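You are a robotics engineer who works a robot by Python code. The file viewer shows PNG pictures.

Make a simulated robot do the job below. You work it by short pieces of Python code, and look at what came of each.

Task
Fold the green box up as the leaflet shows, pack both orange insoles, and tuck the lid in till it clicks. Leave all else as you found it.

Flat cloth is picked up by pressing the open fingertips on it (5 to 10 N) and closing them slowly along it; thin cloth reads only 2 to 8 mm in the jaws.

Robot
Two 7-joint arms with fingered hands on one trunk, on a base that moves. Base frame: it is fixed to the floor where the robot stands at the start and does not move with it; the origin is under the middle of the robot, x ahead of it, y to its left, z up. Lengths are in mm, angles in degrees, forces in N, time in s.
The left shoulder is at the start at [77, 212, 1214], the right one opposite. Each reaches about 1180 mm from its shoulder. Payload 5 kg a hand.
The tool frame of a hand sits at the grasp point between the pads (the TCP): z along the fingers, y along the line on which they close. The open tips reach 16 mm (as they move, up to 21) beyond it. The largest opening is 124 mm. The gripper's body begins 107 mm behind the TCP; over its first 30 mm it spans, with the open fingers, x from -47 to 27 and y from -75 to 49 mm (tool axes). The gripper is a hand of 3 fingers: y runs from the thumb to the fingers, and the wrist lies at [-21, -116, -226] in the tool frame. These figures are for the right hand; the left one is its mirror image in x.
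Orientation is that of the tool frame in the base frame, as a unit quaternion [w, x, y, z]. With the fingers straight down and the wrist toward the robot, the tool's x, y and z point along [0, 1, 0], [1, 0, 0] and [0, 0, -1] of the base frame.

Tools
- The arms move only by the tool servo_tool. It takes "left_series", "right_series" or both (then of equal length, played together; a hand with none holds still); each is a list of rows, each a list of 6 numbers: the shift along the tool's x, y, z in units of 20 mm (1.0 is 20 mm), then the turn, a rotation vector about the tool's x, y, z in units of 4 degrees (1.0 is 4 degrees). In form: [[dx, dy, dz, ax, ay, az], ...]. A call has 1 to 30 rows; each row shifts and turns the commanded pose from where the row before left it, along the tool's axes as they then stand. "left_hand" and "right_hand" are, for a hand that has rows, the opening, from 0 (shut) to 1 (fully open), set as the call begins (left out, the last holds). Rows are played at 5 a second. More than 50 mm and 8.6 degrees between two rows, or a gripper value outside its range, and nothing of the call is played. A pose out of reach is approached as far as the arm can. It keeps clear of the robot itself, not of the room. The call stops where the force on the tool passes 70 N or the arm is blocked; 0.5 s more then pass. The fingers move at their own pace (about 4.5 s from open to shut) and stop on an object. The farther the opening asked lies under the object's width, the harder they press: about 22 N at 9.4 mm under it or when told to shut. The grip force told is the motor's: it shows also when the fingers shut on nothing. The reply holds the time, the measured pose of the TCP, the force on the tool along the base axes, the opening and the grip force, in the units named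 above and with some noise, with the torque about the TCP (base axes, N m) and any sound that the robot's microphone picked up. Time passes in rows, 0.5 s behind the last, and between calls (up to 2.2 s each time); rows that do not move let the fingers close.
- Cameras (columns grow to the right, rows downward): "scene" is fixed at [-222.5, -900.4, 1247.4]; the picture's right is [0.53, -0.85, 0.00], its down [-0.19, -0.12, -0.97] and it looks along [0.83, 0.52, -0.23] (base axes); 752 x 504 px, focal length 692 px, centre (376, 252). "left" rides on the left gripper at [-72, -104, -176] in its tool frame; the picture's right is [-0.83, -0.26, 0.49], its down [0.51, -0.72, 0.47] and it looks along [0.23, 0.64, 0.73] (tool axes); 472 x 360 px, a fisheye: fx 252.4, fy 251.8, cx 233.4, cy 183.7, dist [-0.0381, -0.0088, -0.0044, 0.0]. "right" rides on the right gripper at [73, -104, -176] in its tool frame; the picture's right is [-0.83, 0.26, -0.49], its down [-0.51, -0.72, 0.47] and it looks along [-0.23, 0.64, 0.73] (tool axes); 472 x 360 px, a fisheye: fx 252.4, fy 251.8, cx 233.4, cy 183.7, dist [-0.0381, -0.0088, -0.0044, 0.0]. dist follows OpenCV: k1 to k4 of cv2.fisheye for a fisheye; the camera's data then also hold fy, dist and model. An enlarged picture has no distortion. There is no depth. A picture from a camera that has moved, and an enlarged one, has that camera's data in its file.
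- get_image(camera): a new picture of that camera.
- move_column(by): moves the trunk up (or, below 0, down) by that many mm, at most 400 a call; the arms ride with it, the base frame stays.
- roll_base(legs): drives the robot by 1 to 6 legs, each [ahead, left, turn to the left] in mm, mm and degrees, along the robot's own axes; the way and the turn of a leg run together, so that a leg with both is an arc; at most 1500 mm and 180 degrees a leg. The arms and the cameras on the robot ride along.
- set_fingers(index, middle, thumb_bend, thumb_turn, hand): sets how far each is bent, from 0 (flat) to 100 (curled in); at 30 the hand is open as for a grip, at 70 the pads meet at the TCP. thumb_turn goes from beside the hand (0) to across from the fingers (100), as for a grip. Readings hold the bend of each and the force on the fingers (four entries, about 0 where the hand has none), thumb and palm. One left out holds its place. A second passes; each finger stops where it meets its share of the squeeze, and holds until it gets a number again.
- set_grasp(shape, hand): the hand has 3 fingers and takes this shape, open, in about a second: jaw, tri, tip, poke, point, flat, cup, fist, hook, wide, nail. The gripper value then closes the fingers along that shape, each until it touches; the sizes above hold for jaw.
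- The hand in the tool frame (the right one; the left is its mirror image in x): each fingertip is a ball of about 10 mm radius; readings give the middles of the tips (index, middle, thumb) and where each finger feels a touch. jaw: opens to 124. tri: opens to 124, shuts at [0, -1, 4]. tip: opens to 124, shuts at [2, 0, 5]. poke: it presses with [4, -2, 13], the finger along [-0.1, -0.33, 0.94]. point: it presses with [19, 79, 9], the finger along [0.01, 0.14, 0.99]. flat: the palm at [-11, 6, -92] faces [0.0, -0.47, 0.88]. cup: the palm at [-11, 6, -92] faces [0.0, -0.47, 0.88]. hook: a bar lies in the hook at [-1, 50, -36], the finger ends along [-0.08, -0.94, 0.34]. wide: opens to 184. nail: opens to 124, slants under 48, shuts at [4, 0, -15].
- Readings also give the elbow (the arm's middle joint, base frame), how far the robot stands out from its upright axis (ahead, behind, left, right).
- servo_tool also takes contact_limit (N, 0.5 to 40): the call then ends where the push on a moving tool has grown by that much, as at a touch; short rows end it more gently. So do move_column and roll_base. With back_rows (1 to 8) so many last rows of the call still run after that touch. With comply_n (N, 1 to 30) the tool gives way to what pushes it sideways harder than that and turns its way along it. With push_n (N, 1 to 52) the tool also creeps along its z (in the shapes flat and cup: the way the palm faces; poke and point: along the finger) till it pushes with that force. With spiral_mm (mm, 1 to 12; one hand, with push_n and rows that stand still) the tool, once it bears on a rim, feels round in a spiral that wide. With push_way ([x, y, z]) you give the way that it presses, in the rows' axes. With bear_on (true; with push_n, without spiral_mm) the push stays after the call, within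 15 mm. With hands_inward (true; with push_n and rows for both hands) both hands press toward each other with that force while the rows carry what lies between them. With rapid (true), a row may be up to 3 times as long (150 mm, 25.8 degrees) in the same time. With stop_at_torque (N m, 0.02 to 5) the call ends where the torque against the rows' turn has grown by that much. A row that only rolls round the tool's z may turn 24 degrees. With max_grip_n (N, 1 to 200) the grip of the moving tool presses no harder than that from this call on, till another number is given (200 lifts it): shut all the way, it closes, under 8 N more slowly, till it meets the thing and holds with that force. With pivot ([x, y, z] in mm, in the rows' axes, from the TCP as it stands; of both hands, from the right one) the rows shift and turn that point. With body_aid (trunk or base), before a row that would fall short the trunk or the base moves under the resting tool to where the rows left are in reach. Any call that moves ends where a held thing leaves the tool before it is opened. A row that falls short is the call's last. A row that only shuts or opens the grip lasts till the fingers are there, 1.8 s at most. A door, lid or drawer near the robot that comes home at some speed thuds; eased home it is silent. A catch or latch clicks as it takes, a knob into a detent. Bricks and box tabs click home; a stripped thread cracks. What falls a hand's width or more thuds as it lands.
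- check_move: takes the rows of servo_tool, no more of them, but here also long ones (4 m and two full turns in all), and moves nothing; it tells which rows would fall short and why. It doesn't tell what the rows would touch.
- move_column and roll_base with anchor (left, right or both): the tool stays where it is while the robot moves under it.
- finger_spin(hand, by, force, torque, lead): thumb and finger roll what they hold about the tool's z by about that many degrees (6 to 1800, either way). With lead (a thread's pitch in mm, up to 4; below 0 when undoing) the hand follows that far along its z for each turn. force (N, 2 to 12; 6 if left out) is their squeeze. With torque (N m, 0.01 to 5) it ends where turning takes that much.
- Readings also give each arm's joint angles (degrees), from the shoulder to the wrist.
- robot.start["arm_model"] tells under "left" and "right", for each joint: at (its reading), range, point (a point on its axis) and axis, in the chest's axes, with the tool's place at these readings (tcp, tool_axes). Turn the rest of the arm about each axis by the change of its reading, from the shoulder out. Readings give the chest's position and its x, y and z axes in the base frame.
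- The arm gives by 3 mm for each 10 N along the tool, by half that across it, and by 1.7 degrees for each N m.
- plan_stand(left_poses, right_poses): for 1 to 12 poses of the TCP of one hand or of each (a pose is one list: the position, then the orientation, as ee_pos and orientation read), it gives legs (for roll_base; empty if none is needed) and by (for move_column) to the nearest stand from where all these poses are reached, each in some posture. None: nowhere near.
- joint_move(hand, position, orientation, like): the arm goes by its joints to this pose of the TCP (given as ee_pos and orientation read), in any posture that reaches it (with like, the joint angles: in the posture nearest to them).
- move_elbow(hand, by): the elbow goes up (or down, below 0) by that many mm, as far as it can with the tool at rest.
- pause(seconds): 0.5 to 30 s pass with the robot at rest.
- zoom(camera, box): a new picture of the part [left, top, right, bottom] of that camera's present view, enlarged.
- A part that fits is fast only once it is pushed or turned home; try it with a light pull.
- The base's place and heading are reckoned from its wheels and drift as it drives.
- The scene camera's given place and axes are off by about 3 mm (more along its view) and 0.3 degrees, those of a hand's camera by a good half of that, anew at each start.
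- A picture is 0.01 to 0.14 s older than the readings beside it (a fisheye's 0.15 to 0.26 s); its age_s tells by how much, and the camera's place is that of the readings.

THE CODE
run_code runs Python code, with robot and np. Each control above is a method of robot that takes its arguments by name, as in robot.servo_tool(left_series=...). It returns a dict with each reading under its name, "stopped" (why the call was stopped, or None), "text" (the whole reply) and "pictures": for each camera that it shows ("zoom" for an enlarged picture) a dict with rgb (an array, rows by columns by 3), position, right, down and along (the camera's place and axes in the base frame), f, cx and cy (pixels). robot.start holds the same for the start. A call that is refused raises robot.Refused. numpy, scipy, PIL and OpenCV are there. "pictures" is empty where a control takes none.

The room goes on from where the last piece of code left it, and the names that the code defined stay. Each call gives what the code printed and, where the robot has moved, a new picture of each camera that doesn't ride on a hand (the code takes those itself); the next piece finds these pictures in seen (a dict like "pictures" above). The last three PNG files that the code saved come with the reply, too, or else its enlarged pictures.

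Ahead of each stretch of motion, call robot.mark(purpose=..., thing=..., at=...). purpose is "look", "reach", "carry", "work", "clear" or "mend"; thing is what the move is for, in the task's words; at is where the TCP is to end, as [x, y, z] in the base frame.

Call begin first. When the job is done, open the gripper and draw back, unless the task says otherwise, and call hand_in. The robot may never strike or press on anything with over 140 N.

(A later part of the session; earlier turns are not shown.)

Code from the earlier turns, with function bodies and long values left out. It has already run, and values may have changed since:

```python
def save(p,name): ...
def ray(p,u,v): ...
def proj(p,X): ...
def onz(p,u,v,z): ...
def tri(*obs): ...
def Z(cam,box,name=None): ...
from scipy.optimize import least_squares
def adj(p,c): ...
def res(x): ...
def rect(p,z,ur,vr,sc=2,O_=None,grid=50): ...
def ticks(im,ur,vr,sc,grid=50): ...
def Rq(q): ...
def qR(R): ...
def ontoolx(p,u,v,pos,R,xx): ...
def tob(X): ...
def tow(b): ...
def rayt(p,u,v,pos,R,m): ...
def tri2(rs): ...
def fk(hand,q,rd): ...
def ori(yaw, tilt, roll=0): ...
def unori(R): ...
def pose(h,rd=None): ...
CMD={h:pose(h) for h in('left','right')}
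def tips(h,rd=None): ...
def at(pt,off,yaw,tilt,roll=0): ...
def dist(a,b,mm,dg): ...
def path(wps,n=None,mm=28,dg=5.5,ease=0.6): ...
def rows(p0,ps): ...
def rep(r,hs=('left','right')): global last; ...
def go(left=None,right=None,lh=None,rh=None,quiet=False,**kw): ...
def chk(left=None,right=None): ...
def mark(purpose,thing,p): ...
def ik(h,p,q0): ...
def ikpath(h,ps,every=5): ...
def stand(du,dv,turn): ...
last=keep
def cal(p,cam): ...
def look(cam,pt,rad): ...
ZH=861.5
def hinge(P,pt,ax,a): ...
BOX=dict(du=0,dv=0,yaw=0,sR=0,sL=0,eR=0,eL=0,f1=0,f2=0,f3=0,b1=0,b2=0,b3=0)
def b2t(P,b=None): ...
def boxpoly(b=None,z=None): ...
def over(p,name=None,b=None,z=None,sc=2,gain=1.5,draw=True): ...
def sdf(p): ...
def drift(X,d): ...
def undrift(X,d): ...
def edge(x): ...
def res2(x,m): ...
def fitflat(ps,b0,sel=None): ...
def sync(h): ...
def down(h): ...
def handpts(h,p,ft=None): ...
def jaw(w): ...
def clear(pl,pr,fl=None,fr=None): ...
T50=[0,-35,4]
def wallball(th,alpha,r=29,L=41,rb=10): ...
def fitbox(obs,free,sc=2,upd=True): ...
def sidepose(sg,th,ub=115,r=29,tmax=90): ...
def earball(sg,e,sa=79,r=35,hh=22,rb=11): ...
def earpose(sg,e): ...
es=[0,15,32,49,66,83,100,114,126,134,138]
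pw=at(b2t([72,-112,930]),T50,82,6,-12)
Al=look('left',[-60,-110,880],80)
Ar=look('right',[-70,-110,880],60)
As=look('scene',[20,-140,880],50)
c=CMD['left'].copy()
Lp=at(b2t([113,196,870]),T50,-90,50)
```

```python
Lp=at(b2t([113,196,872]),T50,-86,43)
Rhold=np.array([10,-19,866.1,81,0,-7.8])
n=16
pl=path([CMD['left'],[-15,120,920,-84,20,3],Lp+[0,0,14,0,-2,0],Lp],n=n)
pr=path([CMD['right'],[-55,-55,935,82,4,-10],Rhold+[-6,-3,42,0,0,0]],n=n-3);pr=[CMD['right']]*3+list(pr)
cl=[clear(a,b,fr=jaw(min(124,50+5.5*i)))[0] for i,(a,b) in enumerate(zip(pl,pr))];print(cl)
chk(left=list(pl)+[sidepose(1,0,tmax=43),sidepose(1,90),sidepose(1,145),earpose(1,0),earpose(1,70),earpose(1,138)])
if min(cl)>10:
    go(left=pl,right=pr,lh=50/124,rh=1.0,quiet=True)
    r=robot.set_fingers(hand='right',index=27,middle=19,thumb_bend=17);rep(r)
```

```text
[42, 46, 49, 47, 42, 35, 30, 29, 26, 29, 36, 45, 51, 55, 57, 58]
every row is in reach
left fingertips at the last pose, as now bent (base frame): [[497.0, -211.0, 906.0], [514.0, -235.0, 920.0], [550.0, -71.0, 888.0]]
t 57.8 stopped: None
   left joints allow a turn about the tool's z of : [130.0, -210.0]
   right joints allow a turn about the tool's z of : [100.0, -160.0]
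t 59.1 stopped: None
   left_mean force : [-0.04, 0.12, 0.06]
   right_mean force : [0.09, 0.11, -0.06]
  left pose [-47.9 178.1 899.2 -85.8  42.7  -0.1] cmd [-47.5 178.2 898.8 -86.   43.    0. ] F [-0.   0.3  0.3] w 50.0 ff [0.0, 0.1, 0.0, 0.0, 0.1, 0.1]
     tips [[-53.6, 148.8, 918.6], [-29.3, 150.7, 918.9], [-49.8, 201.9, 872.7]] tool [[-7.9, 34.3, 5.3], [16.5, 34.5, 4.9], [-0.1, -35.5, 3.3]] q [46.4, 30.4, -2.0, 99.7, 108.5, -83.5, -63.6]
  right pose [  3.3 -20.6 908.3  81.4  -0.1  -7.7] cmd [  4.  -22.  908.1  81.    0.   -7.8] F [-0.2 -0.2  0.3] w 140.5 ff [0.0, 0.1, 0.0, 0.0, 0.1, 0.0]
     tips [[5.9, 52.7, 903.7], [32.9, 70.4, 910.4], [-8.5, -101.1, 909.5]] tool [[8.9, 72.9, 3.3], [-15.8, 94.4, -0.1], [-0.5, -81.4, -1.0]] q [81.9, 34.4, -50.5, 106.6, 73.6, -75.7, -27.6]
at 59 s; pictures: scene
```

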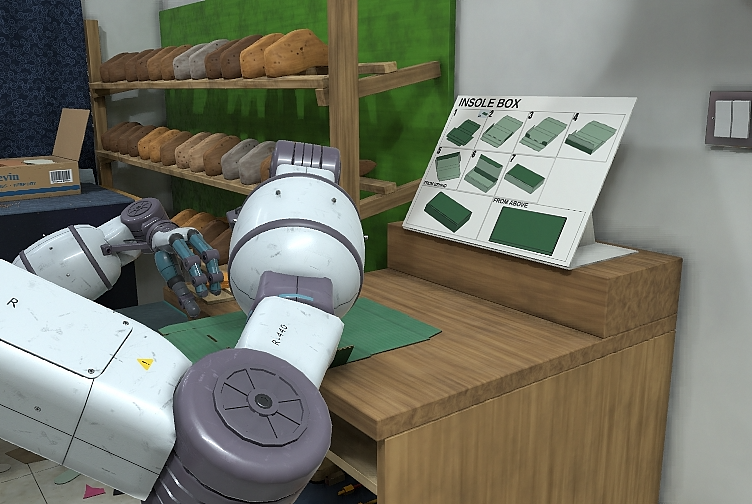

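```python
Rhold=np.array([10,-20,868.5,81,0.8,-7.8])
mark('reach','green box',Rhold)
go(right=path([CMD['right'],Rhold+[0,0,12,0,0,0],Rhold],n=6,ease=1))
Al=look('left',[-60,140,870],70);Ar=look('right',[-60,110,870],90)
over(Al,'a.png',gain=1.2,z=863);over(Ar,'b.png',gain=1.2,z=863);over(look('scene',[-40,350,920],130),'c.png',sc=1.3,gain=1.1,draw=False);
```

```text
t 60.8 stopped: None
   right_touch : [[10.0, 77.0, 8.3], None, [-0.3, -83.5, 6.9]]
   right joints allow a turn about the tool's z of : [110.0, -160.0]
  left pose [-48.1 177.9 899.5 -85.8  42.7  -0. ] cmd [-47.5 178.2 898.8 -86.   43.    0. ] F [ 0.5 -0.1 -0.2] w 50.0 ff [0.1, 0.0, 0.0, 0.1, 0.0, 0.1]
     tips [[-53.9, 148.6, 918.9], [-29.5, 150.5, 919.3], [-50.0, 201.7, 873.0]] tool [[-7.9, 34.3, 5.3], [16.5, 34.5, 4.9], [-0.1, -35.5, 3.3]] q [46.4, 30.4, -2.0, 99.7, 108.5, -83.5, -63.6]
  right pose [  9.3 -21.1 871.6  81.2   0.9  -7.5] cmd [ 10.  -20.  868.5  81.    0.8  -7.8] F [-0.  -0.8  5.5] w 147.8 ff [3.4, 0.0, 0.0, 0.0, 2.1, 0.1]
     tips [[12.3, 57.5, 870.6], [38.9, 69.8, 875.2], [-2.5, -104.7, 872.0]] tool [[9.0, 78.1, 1.1], [-15.8, 94.4, -0.1], [-1.1, -84.4, -1.6]] q [79.0, 34.3, -50.9, 104.5, 72.6, -72.4, -30.5]
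at 61 s; pictures: scene, a.png, b.png, c.png
```

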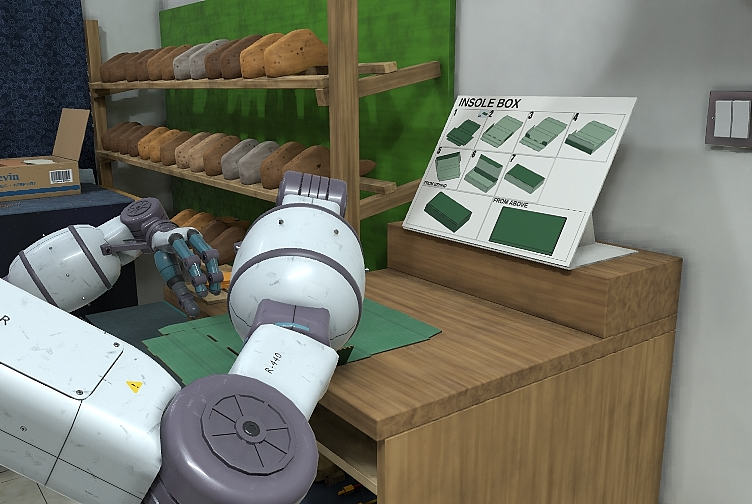

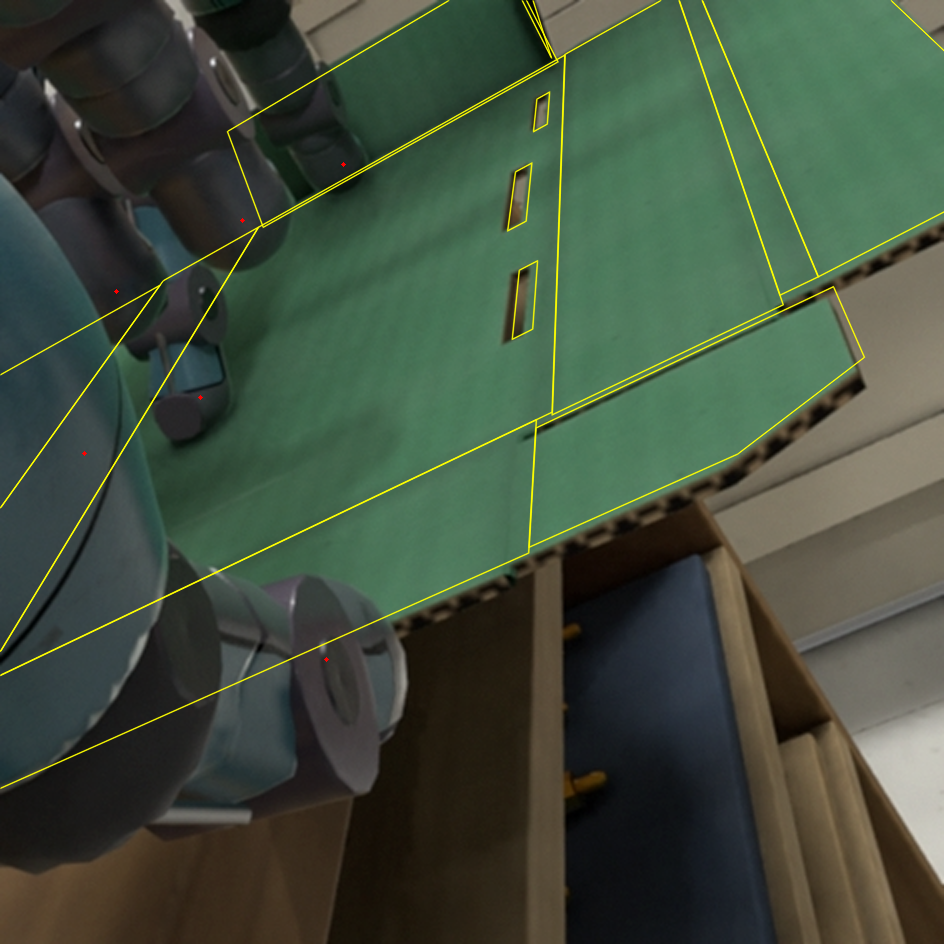

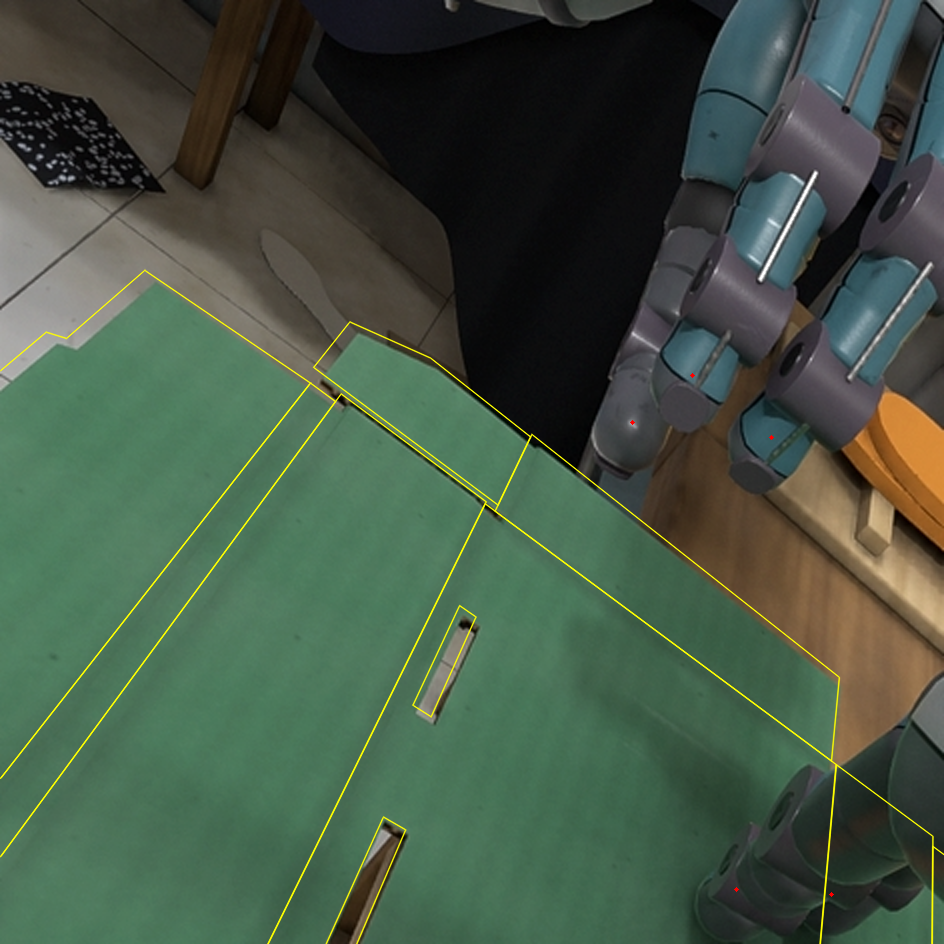

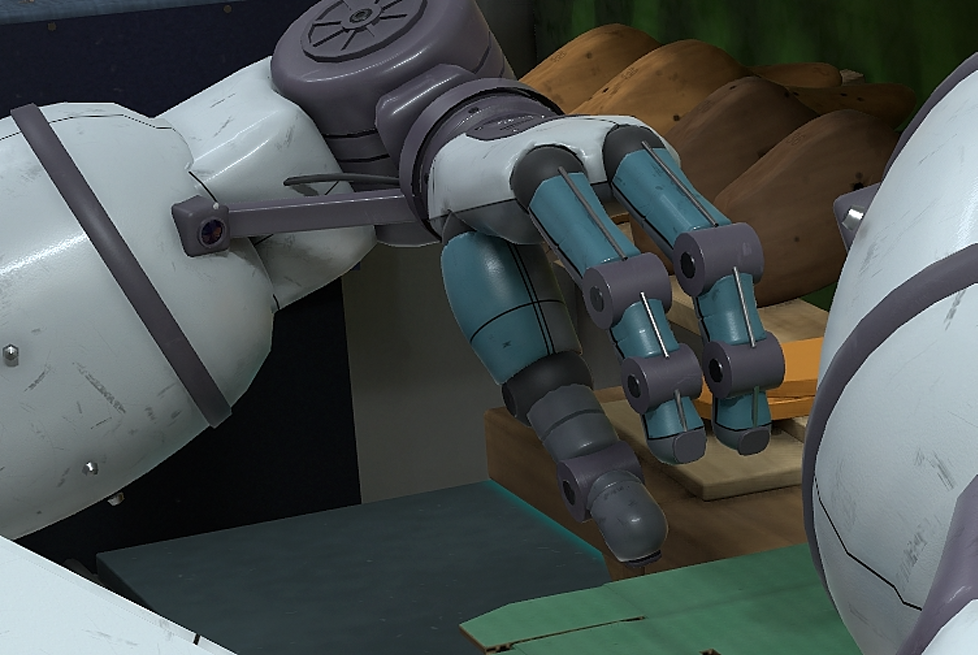

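```python
BOX.update(du=-163.8,dv=5.5)
def sidepose(sg,th,ub=112,r=29,tmax=90):
    tilt=min(tmax,np.interp(th,[0,45,90,130,160],[43,43,36,29,27]));s,h=wallball(th,48,r)
    return at(b2t([ub,sg*(132+s),ZH+h]),T50,-sg*np.interp(th,[0,130],[86,96])+BOX['yaw'],tilt)
p0=sidepose(1,0)
w=list(path([CMD['left'],p0+[0,12,3,0,0,0],p0+[0,0,-2,0,0,0]],n=5))+[sidepose(1,t) for t in(5,15,26,37,48,60,72,84,96,108,119,129,138,145,149)]
print([clear(p,pose('right'))[0] for p in w[-5:]])
mark('work','left side wall of the green box',w[-1])
pr=CMD['right']+[0,0,-4.5,0,0,0]
assert min(clear(p,pose('right'))[0] for p in w)>8
go(left=w,right=[(pr+CMD['right'])/2]+[pr]*(len(w)-1))
BOX['sL']=138
Al=look('left',[-70,110,880],60);Ar=look('right',[-60,110,880],80)
over(Al,'a.png',gain=1.2);over(Ar,'b.png',gain=1.2);
```

```text
[30, 26, 23, 21, 21]
t 65.3 stopped: None
   left_touch : [None, None, [7.8, -36.4, 14.9]]
   right_touch : [[9.6, 73.6, 9.1], None, [-4.7, -83.1, 5.7]]
   left joints allow a turn about the tool's z of : [130.0, -200.0]
   right joints allow a turn about the tool's z of : [110.0, -160.0]
  left pose [-55.2  92.2 909.6 -96.7  27.5   0.5] cmd [-53.5  90.2 906.1 -96.9  27.7   0. ] F [-0.1  4.9  6.7] w 49.2 ff [0.1, 0.0, 0.0, 0.0, 8.4, 0.2]
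     tips [[-67.0, 60.5, 920.7], [-42.7, 57.6, 921.3], [-51.9, 120.5, 891.5]] tool [[-7.9, 34.3, 5.3], [16.5, 34.5, 4.9], [-0.2, -33.7, 2.9]] q [57.8, 29.2, -16.5, 102.4, 98.5, -88.6, -56.3]
  right pose [  9.1 -18.4 870.1  81.3   1.8  -7.7] cmd [ 10.  -20.  864.   81.    0.8  -7.8] F [-0.3  1.  13.1] w 143.2 ff [10.5, 0.0, 0.0, 0.0, 3.2, 0.0]
     tips [[11.6, 56.9, 867.5], [38.5, 72.6, 875.3], [1.4, -100.8, 871.4]] tool [[9.2, 74.7, 3.7], [-15.8, 94.4, -0.1], [-5.0, -82.6, -3.2]] q [78.6, 34.3, -50.7, 104.5, 72.8, -71.7, -30.8]
at 65 s; pictures: scene, a.png, b.png
```

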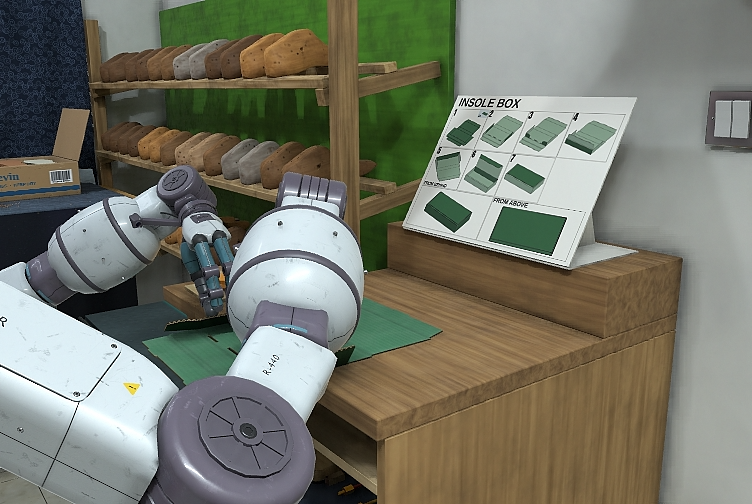

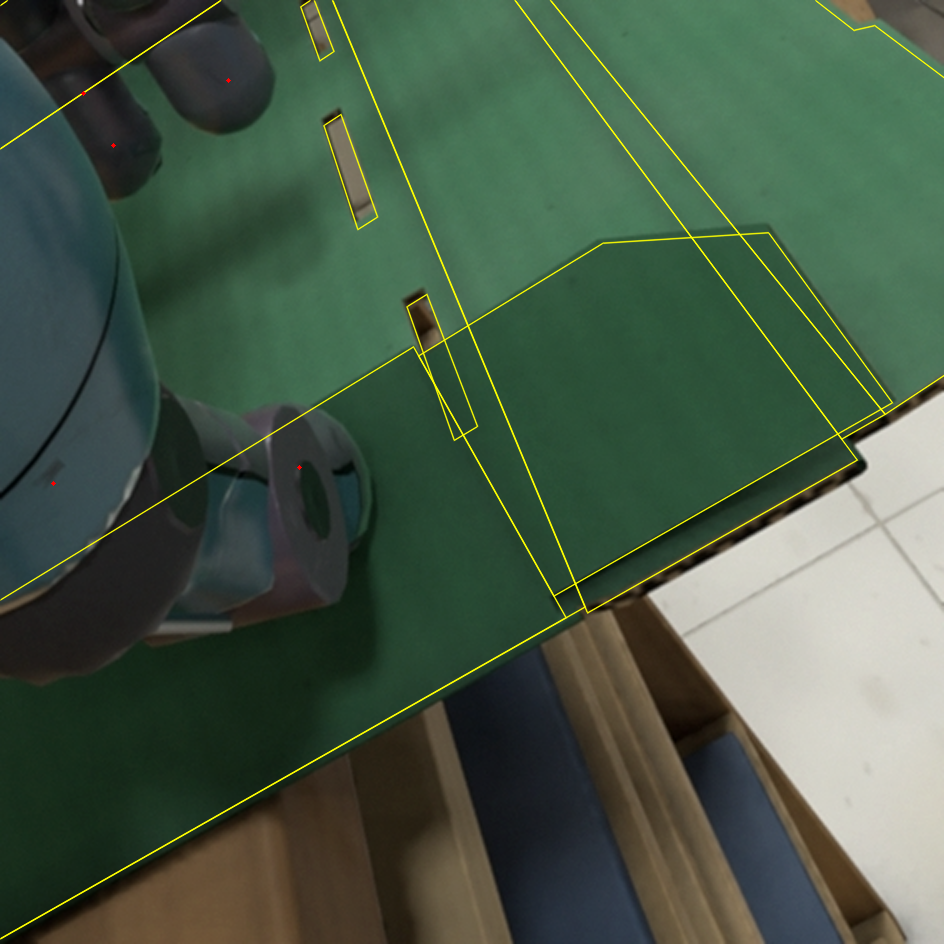

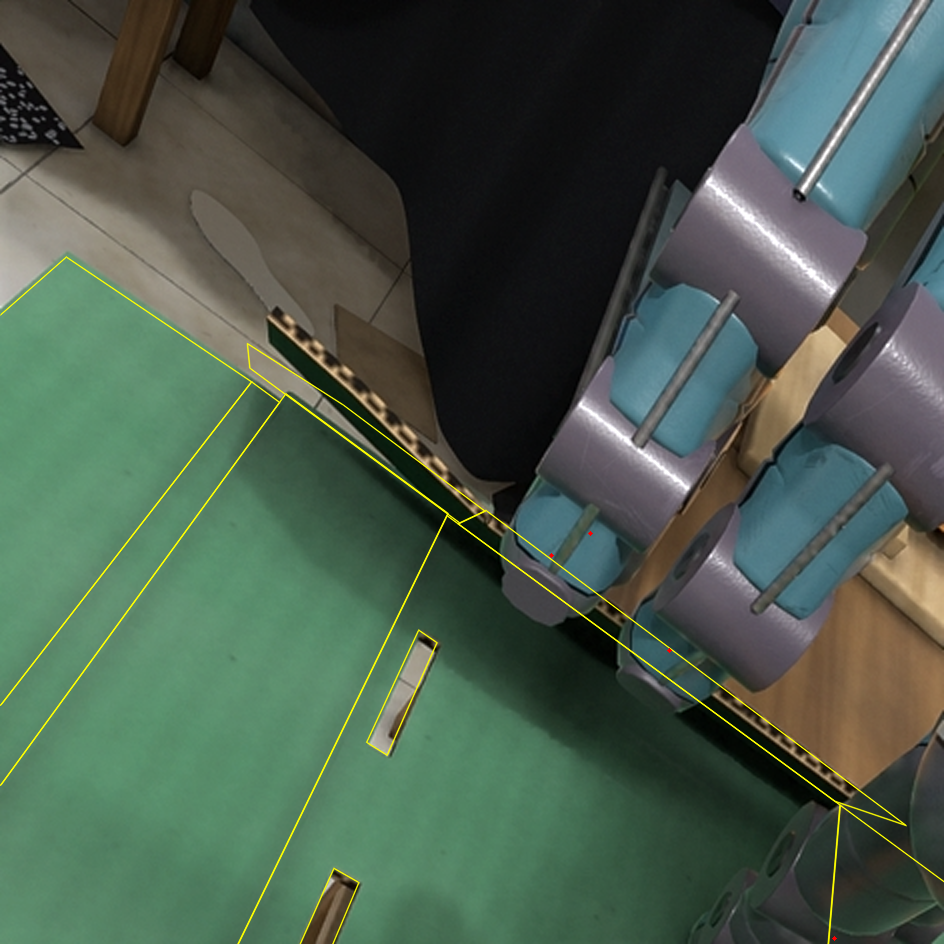

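```python
es=[15,32,49,66,83,100,114,126,134,138]
w=list(path([CMD['left'],sidepose(1,125,tmax=27),at(b2t([106,148,892]),T50,-93,26),at(b2t([88,156,888]),T50,-90,25),at(b2t([62,154,885]),T50,-88,25),earpose(1,0)],n=9))+[earpose(1,e) for e in es]
pw=at(b2t([66,108,925]),T50,-84,8,16)
w2=list(path([w[-1],at(b2t([88,94,892]),T50,-82,10,19),at(b2t([70,98,903]),T50,-83,9,18),pw],n=6))
print(min(clear(p,pose('right'))[0] for p in w+w2))
assert min(clear(p,pose('right'))[0] for p in w+w2)>6
mark('work','left ear of the green box',w[-1])
go(left=w+w2)
BOX.update(sL=72,eL=72)
Al=look('left',[-70,110,880],60);Ar=look('right',[-60,110,880],80)
over(Al,'a.png',gain=1.2);over(Ar,'b.png',gain=1.2);over(look('left',[-70,-110,880],60),'c.png',gain=1.2);
```

```text
12
t 71.3 stopped: None
   right_touch : [[9.7, 75.4, 9.3], None, [-4.6, -82.8, 5.5]]
   left joints allow a turn about the tool's z of : [190.0, -160.0]
  left pose [-95.4  80.4 933.4 -83.9   8.2  16.2] cmd [-94.9  80.6 933.5 -84.    8.   16. ] F [-0.4 -0.7  0.6] w 51.3 ff [0.0, 0.1, 0.0, 0.0, 0.0, 0.0]
     tips [[-99.2, 45.1, 930.8], [-76.0, 47.5, 938.0], [-96.6, 115.5, 925.8]] tool [[-7.9, 34.3, 5.3], [16.5, 34.5, 4.9], [0.4, -35.8, 3.0]] q [56.0, 33.7, -20.8, 127.1, 68.9, -84.7, -37.3]
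  right pose [  9.2 -18.6 870.1  81.3   1.8  -7.6] cmd [ 10.  -20.  864.   81.    0.8  -7.8] F [-0.4  1.4 14.2] w 143.3 ff [10.7, 0.0, 0.0, 0.0, 3.6, 0.0]
     tips [[12.0, 57.4, 870.1], [38.5, 72.4, 875.2], [1.5, -101.0, 871.4]] tool [[8.6, 75.5, 1.2], [-15.8, 94.4, -0.1], [-5.0, -82.6, -3.2]] q [78.7, 34.2, -50.7, 104.5, 72.8, -71.8, -30.7]
at 71 s; pictures: scene, a.png, b.png, c.png
```

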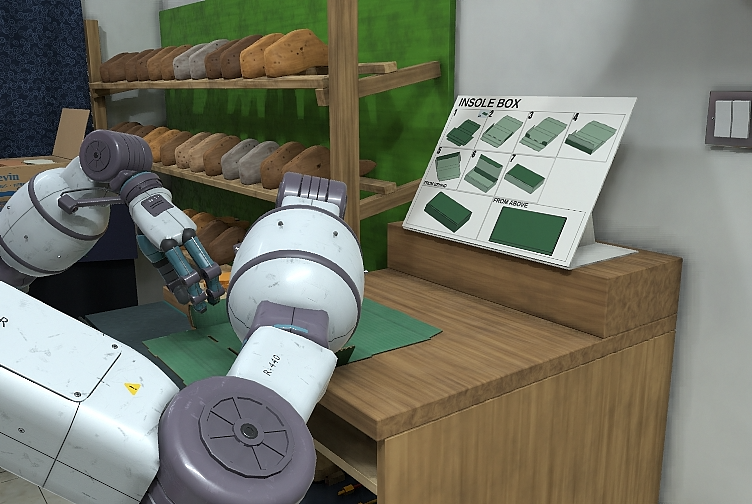

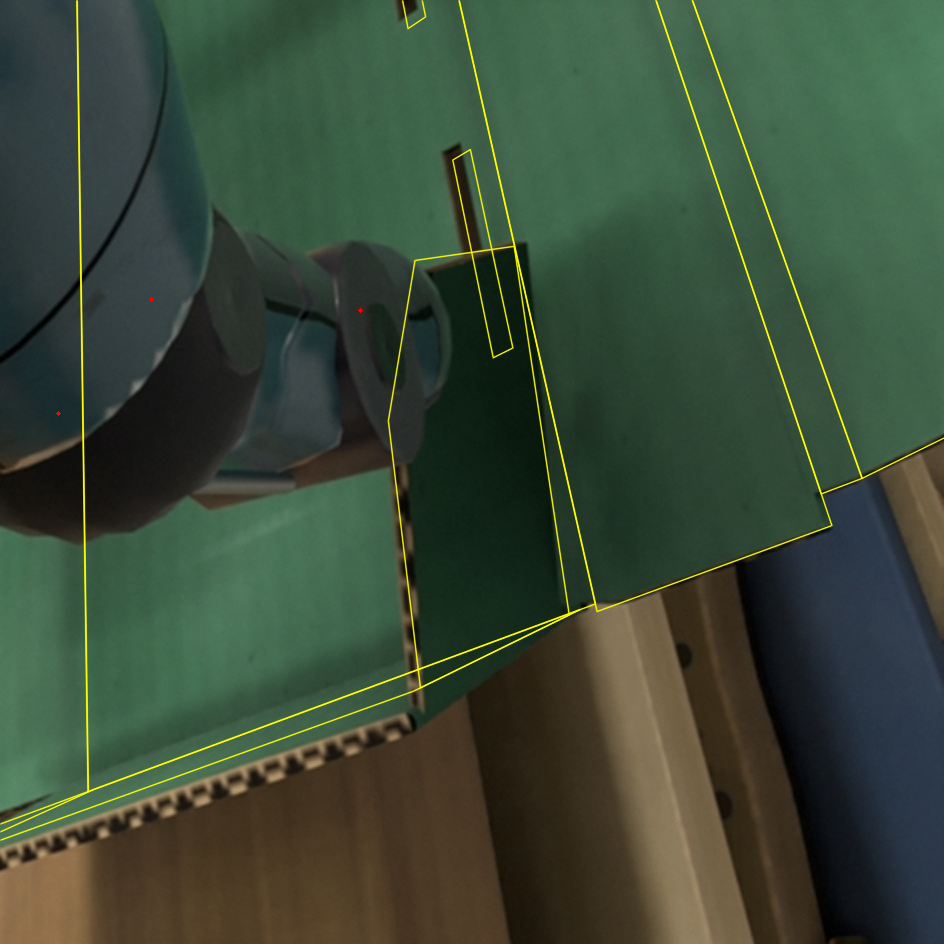

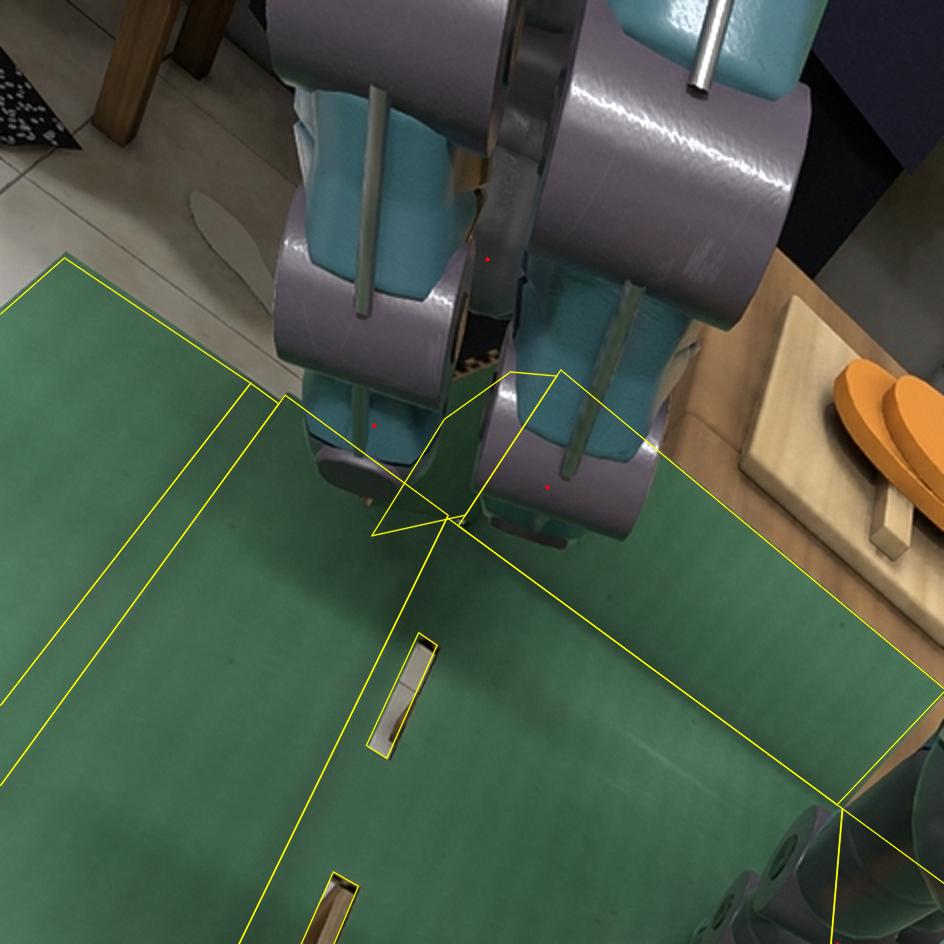

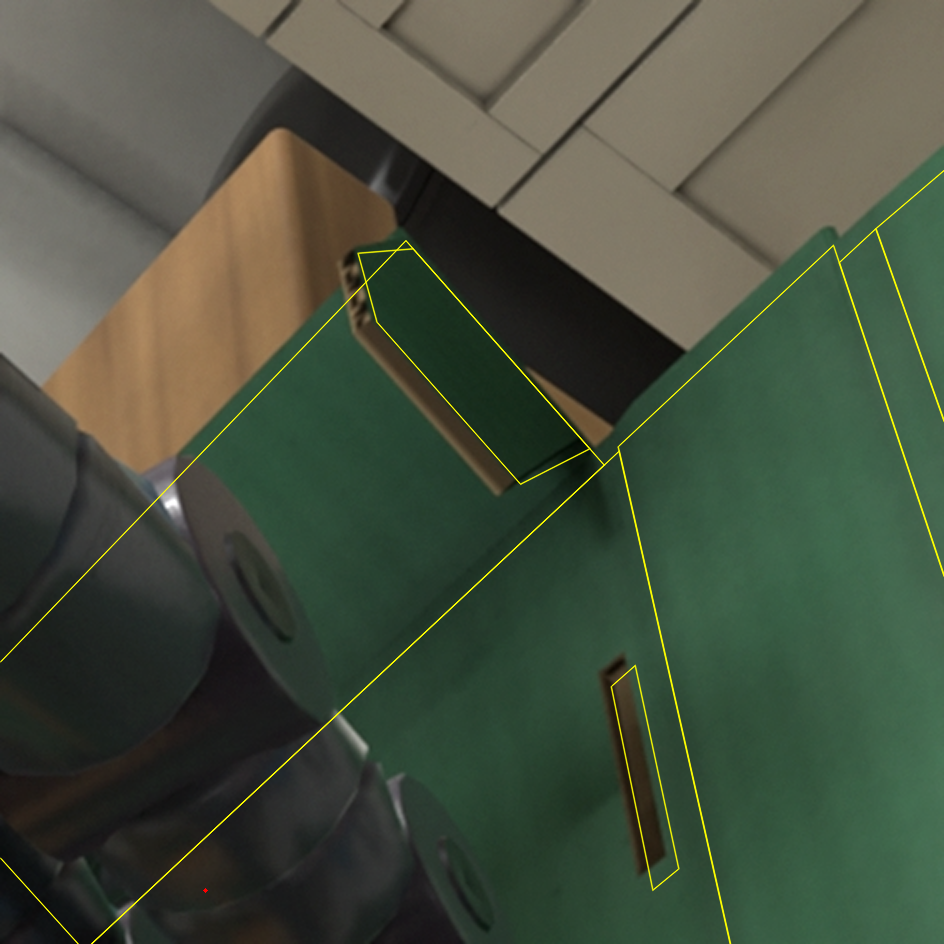

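```python
BOX.update(sL=66,eL=66,du=-163,dv=4.5)
ML=np.array([16.3,71,5.2]);IL=np.array([-8.8,70.6,3.7])
c=CMD['right'].copy();p1=c+[0,0,3,0,0,0];p2=p1+[80,-3,0,0.8,0,0]
pr=[p1]+list(path([p1,p2],n=11,ease=1))+[p2]*2
Lp=at([-112,42,897],ML,-90,0,42)
pl=path([CMD['left'],CMD['left']+[-14,8,2,-1,-2,8],Lp],n=14)
print([clear(a,b,fl=jaw(min(124,50+5.5*i)))[0] for i,(a,b) in enumerate(zip(pl,pr))])
mark('carry','green box',p2)
go(left=pl,right=pr,lh=1.0)
BOX.update(du=-85,dv=2,yaw=0)
Al=look('left',[-20,20,870],130);Ar=look('right',[0,60,870],110)
over(Al,'a.png',gain=1.2);over(Ar,'b.png',gain=1.2);
```

```text
[47, 51, 59, 70, 82, 97, 112, 127, 140, 152, 161, 166, 169, 171]
t 74.6 stopped: None
   right_touch : [[10.3, 76.9, 8.6], None, [-3.2, -81.6, 7.4]]
   left joints allow a turn about the tool's z of : [220.0, -40.0]
   right joints allow a turn about the tool's z of : [130.0, -150.0]
  left pose [-127.2  113.1  890.   -90.2   -0.1   41.8] cmd [-127.6  113.   890.   -90.     0.    42. ] F [-0.4 -0.5  0.1] w 118.1 ff [0.0, 0.0, 0.1, 0.0, 0.0, 0.0]
     tips [[-131.1, 42.0, 880.9], [-112.3, 42.5, 896.4], [-125.8, 186.8, 888.6]] tool [[-8.8, 71.2, 4.3], [15.6, 70.6, 5.3], [-0.1, -73.7, 1.9]] q [38.9, 41.3, -20.3, 140.0, 48.2, -68.3, -52.2]
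  right pose [ 87.4 -22.5 870.5  82.3   1.2  -7.5] cmd [ 90.  -23.  867.   81.8   0.8  -7.8] F [-3.4 -1.1  8.5] w 143.0 ff [6.0, 0.0, 0.1, 0.0, 3.6, 0.1]
     tips [[88.8, 55.7, 869.2], [115.4, 68.9, 874.6], [80.3, -102.0, 870.4]] tool [[9.2, 77.7, 1.7], [-15.8, 94.4, -0.1], [-3.6, -79.7, -1.1]] q [83.7, 29.3, -51.2, 90.4, 76.2, -72.6, -40.0]
at 75 s; pictures: scene, a.png, b.png
```

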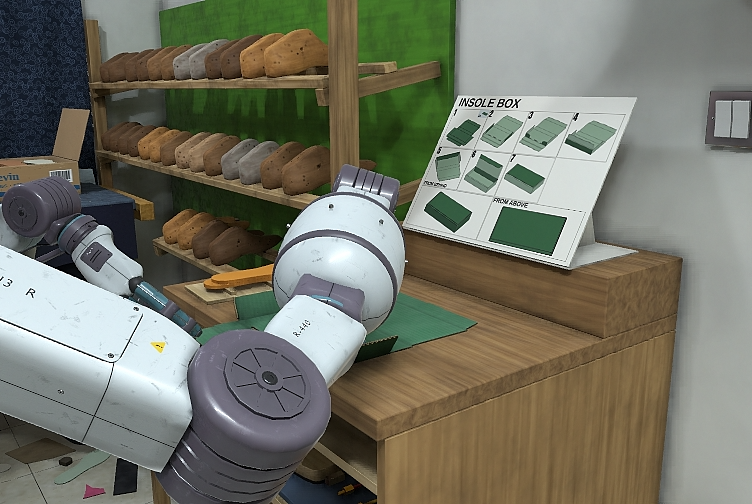

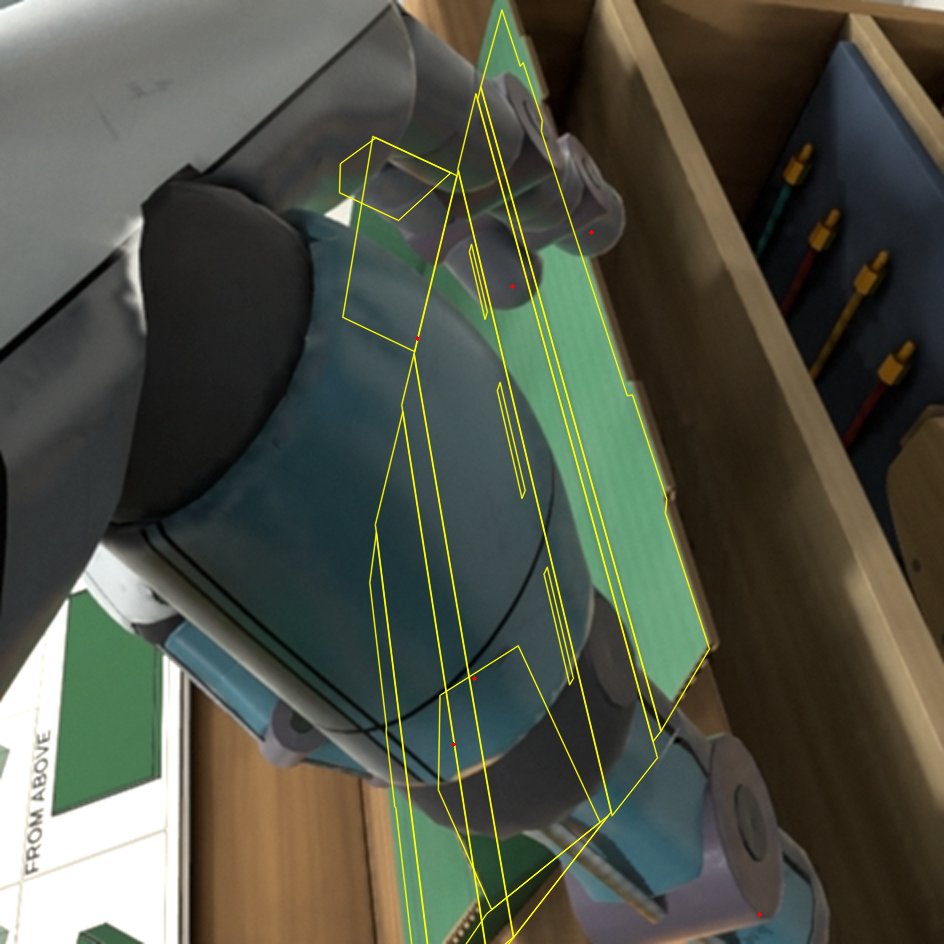

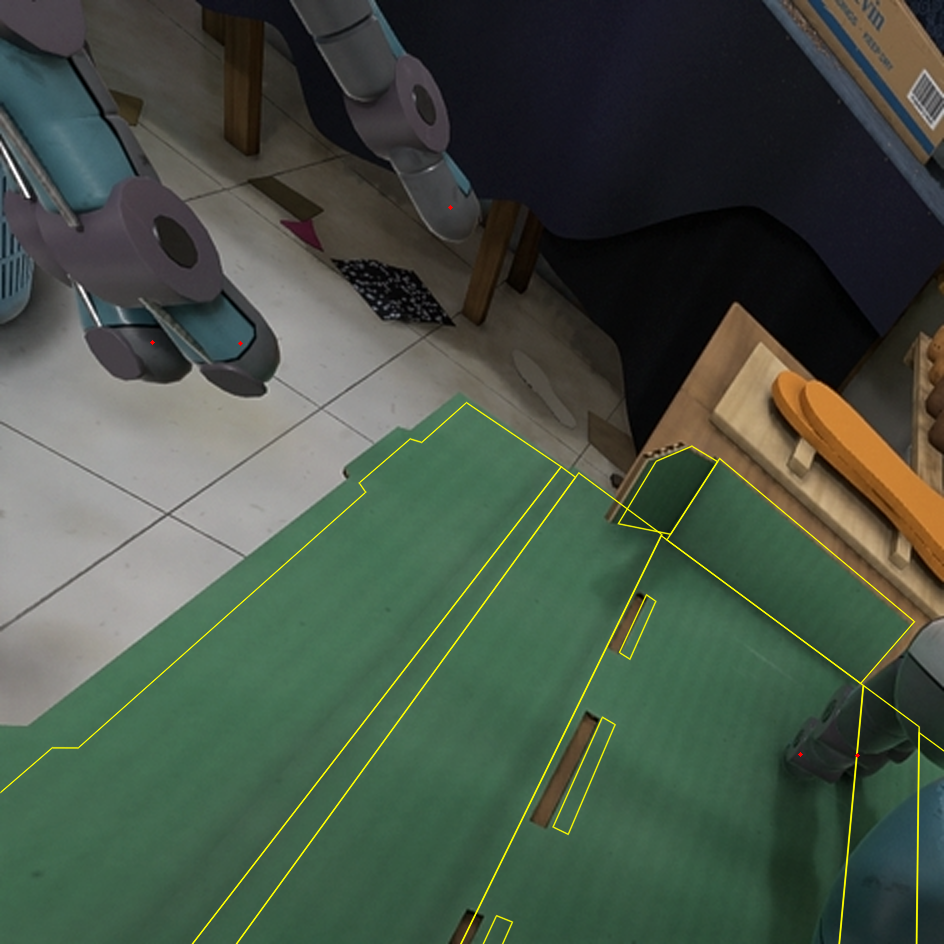

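```python
def fitbox(obs,free,sc=2,z=None,tol=2.5):
    def f(x):
        b={**BOX,**dict(zip(free,x))};Pp=boxpoly(b,z)
        return np.concatenate([(proj(p,tow(Pp[k][i]))[0]-np.array(uv)/sc)*((tow(Pp[k][i])-p['position'])@p['along'])/p['f'] for p,uv,k,i in obs])
    s=least_squares(f,[BOX[k] for k in free]);print(dict(zip(free,s.x.round(1).tolist())),'res mm',s.fun)
    assert np.abs(s.fun).max()<tol
    BOX.update(zip(free,s.x))
fitbox([(Ar,(587,711),'s0',0),(Ar,(600,718),'s0',1),(Ar,(545,829),'s0',2),(Ar,(529,822),'s0',3),(Ar,(468,909),'s2',0),(Ar,(461,393),'inner',1)],['du','dv','yaw'],z=863)
IR=np.array([8.9,73,3.3])
Rh2=at(b2t([156,-26,872]),IR,89,-5,0)
mark('reach','right side wall of the green box',Rh2)
c=CMD['right'].copy()
wps=[c+[-2,-2,22,0,0,0],c+[-5,-22,48,2,-2,2],Rh2+[1,14,38,0,0,0],Rh2+[0,0,16,0,0,0],Rh2+[0,0,-2,0,0,0]]
r=go(right=path([c]+wps,n=13),quiet=True)
if r['stopped']:
    print(CMD['right']);r=go(right=path([CMD['right']]+wps[1:],n=11),quiet=True)
rep(r)
Ar=look('right',[30,-100,880],90);over(Ar,'b.png',gain=1.2);
```

```text
{'du': -91.0, 'dv': -1.9, 'yaw': -1.6} res mm [ 0.  -0.   0.   0.2  0.2 -0.1  0.4 -0.4 -0.5  0.2 -0.2  0.2]
t 75.5 stopped: stopped in row 4 (right hand): the held thing left the tool; the commanded pose is now the measured one
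   right joints allow a turn about the tool's z of : [120.0, -150.0]
   stopped in row 4 (right hand) : the held thing left the tool; the commanded pose is now the measured one
[ 87.7 -25.6 893.6  82.3   0.6  -7.6]
t 78.2 stopped: None
   right_touch : [[9.3, 75.0, 10.8], [-12.3, 101.0, 9.4], None]
   right joints allow a turn about the tool's z of : [200.0, -130.0]
t 78.2 stopped: None
   right_touch : [[9.3, 75.0, 10.8], [-12.3, 101.0, 9.4], None]
   right joints allow a turn about the tool's z of : [200.0, -130.0]
  left pose [-127.2  112.7  889.3  -90.2    0.1   41.9] cmd [-127.6  113.   890.   -90.     0.    42. ] F [-0.2 -0.2 -0.3] w 118.1 ff [0.1, 0.0, 0.0, 0.0, 0.0, 0.0]
     tips [[-131.1, 41.5, 880.3], [-112.3, 42.1, 895.8], [-125.7, 186.4, 887.7]] tool [[-8.8, 71.2, 4.3], [15.6, 70.6, 5.3], [-0.1, -73.7, 1.9]] q [39.0, 41.3, -20.3, 140.0, 48.2, -68.3, -52.2]
  right pose [  73.3 -100.1  880.1   89.    -4.6    0.1] cmd [  71.9 -100.6  879.6   89.    -5.     0. ] F [0.2 0.9 2.5] w 137.8 ff [1.7, 1.1, 0.0, 0.0, 0.1, 0.0]
     tips [[66.1, -26.6, 871.2], [90.7, -6.3, 872.7], [77.4, -177.4, 887.6]] tool [[8.5, 73.8, 3.0], [-15.8, 94.4, -0.1], [-5.5, -77.6, -1.3]] q [86.2, 32.3, -50.3, 86.2, 84.4, -84.7, -47.4]
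at 78 s; pictures: scene, b.png
```

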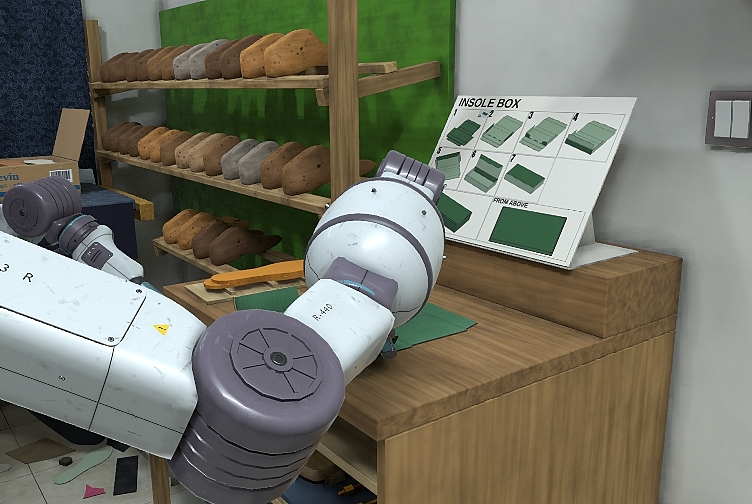

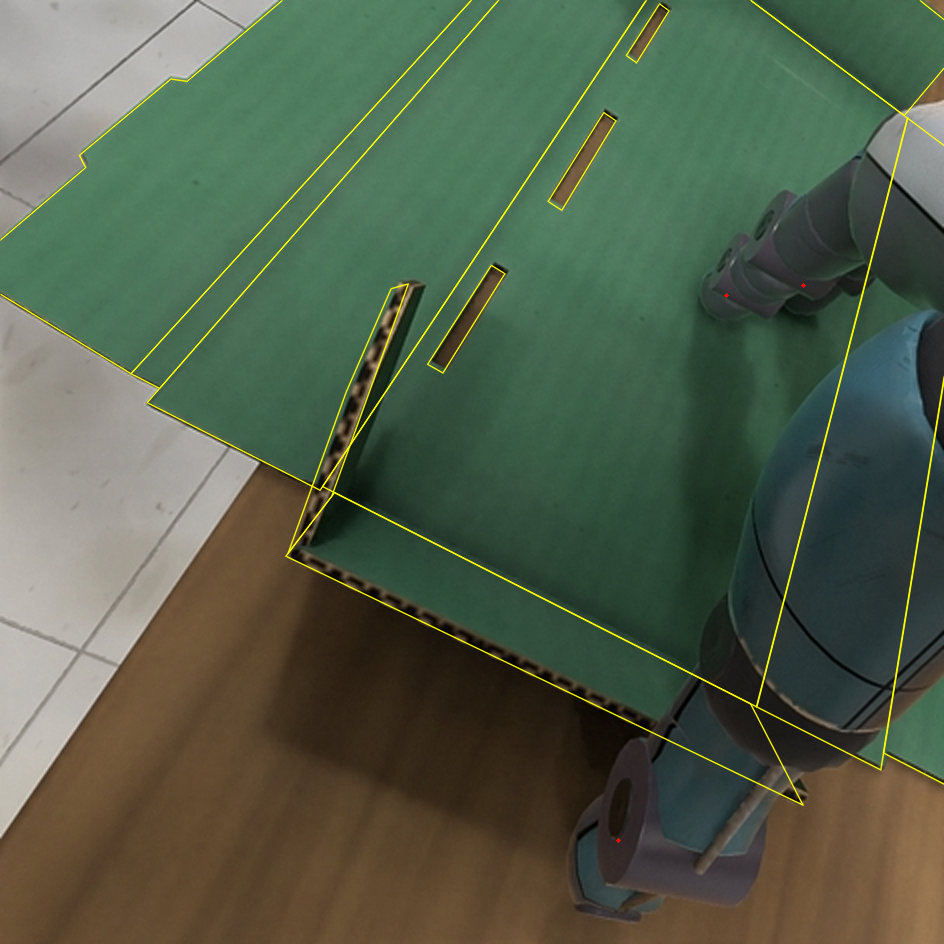

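```python
mark('work','right side wall of the green box',CMD['right']+[0,0,-4,0,0,0])
go(right=path([CMD['right'],CMD['right']+[0,0,-4,0,0,0]],n=2),quiet=True)
r=robot.set_fingers(hand='right',thumb_bend=46);rep(r)
BOX['sR']=88
Ar=look('right',[30,-100,880],90);over(Ar,'b.png',gain=1.2);
```

```text
t 79.1 stopped: None
   right_touch : [[8.8, 77.0, 9.6], [-12.1, 102.0, 8.7], None]
   right joints allow a turn about the tool's z of : [200.0, -130.0]
t 80.4 stopped: None
   left_mean force : [0.03, -0.12, 0.19]
   right_mean force : [-0.15, 0.31, 7.77]
   right_touch : [[11.3, 75.5, 9.2], None, None]
  left pose [-127.3  112.8  889.3  -90.2    0.1   41.9] cmd [-127.6  113.   890.   -90.     0.    42. ] F [0.6 0.1 0.2] w 118.1 ff [0.1, 0.1, 0.0, 0.0, 0.0, 0.0]
     tips [[-131.2, 41.6, 880.3], [-112.4, 42.1, 895.8], [-125.8, 186.5, 887.7]] tool [[-8.8, 71.2, 4.3], [15.6, 70.6, 5.3], [-0.1, -73.7, 1.9]] q [39.0, 41.3, -20.3, 140.0, 48.2, -68.3, -52.2]
  right pose [  72.9 -100.5  880.5   89.    -3.9    0.1] cmd [  71.9 -100.6  875.6   89.    -5.     0. ] F [-0.9 -3.6  7.2] w 123.5 ff [7.0, 0.1, 0.0, 0.0, 0.0, 0.1]
     tips [[65.3, -28.8, 871.9], [88.8, -4.8, 874.8], [74.3, -166.4, 883.3]] tool [[8.9, 72.0, 3.8], [-14.2, 96.2, -0.8], [-2.6, -65.9, 1.6]] q [85.8, 32.4, -50.0, 86.1, 84.8, -84.3, -47.8]
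at 80 s; pictures: scene, b.png
```

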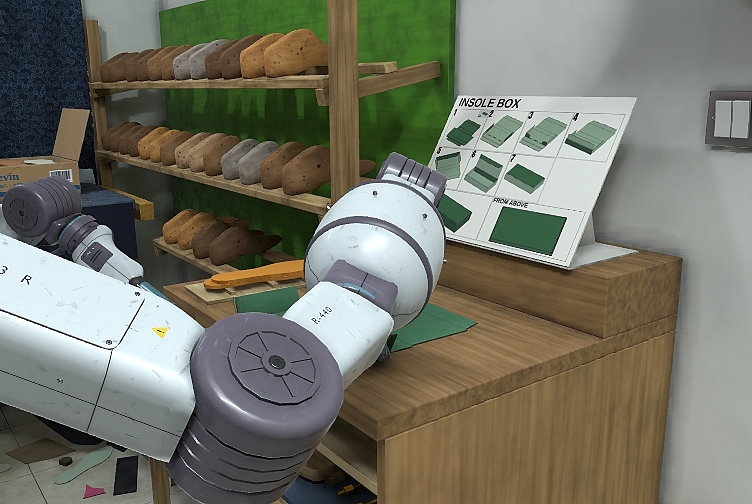

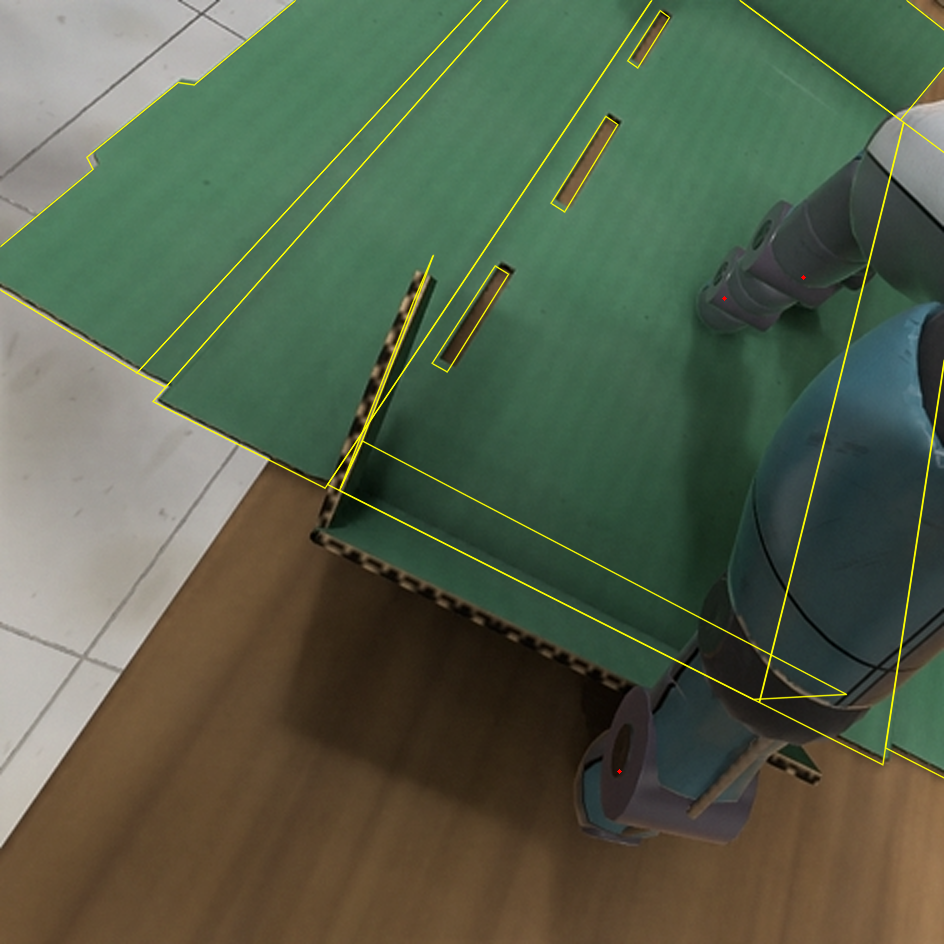

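```python
print(last['right_bend'],last['left_bend'])
g=robot.get_image(camera='right');print(g['text'])
Ar=look('right',[30,-100,880],90);over(Ar,'b.png',gain=1.2,sc=1.3);
```

```text
[30.0, 18.0, 35.0, 99.0] [30.0, 30.0, 34.0, 97.0]
taken
at 80 s; pictures: b.png
```

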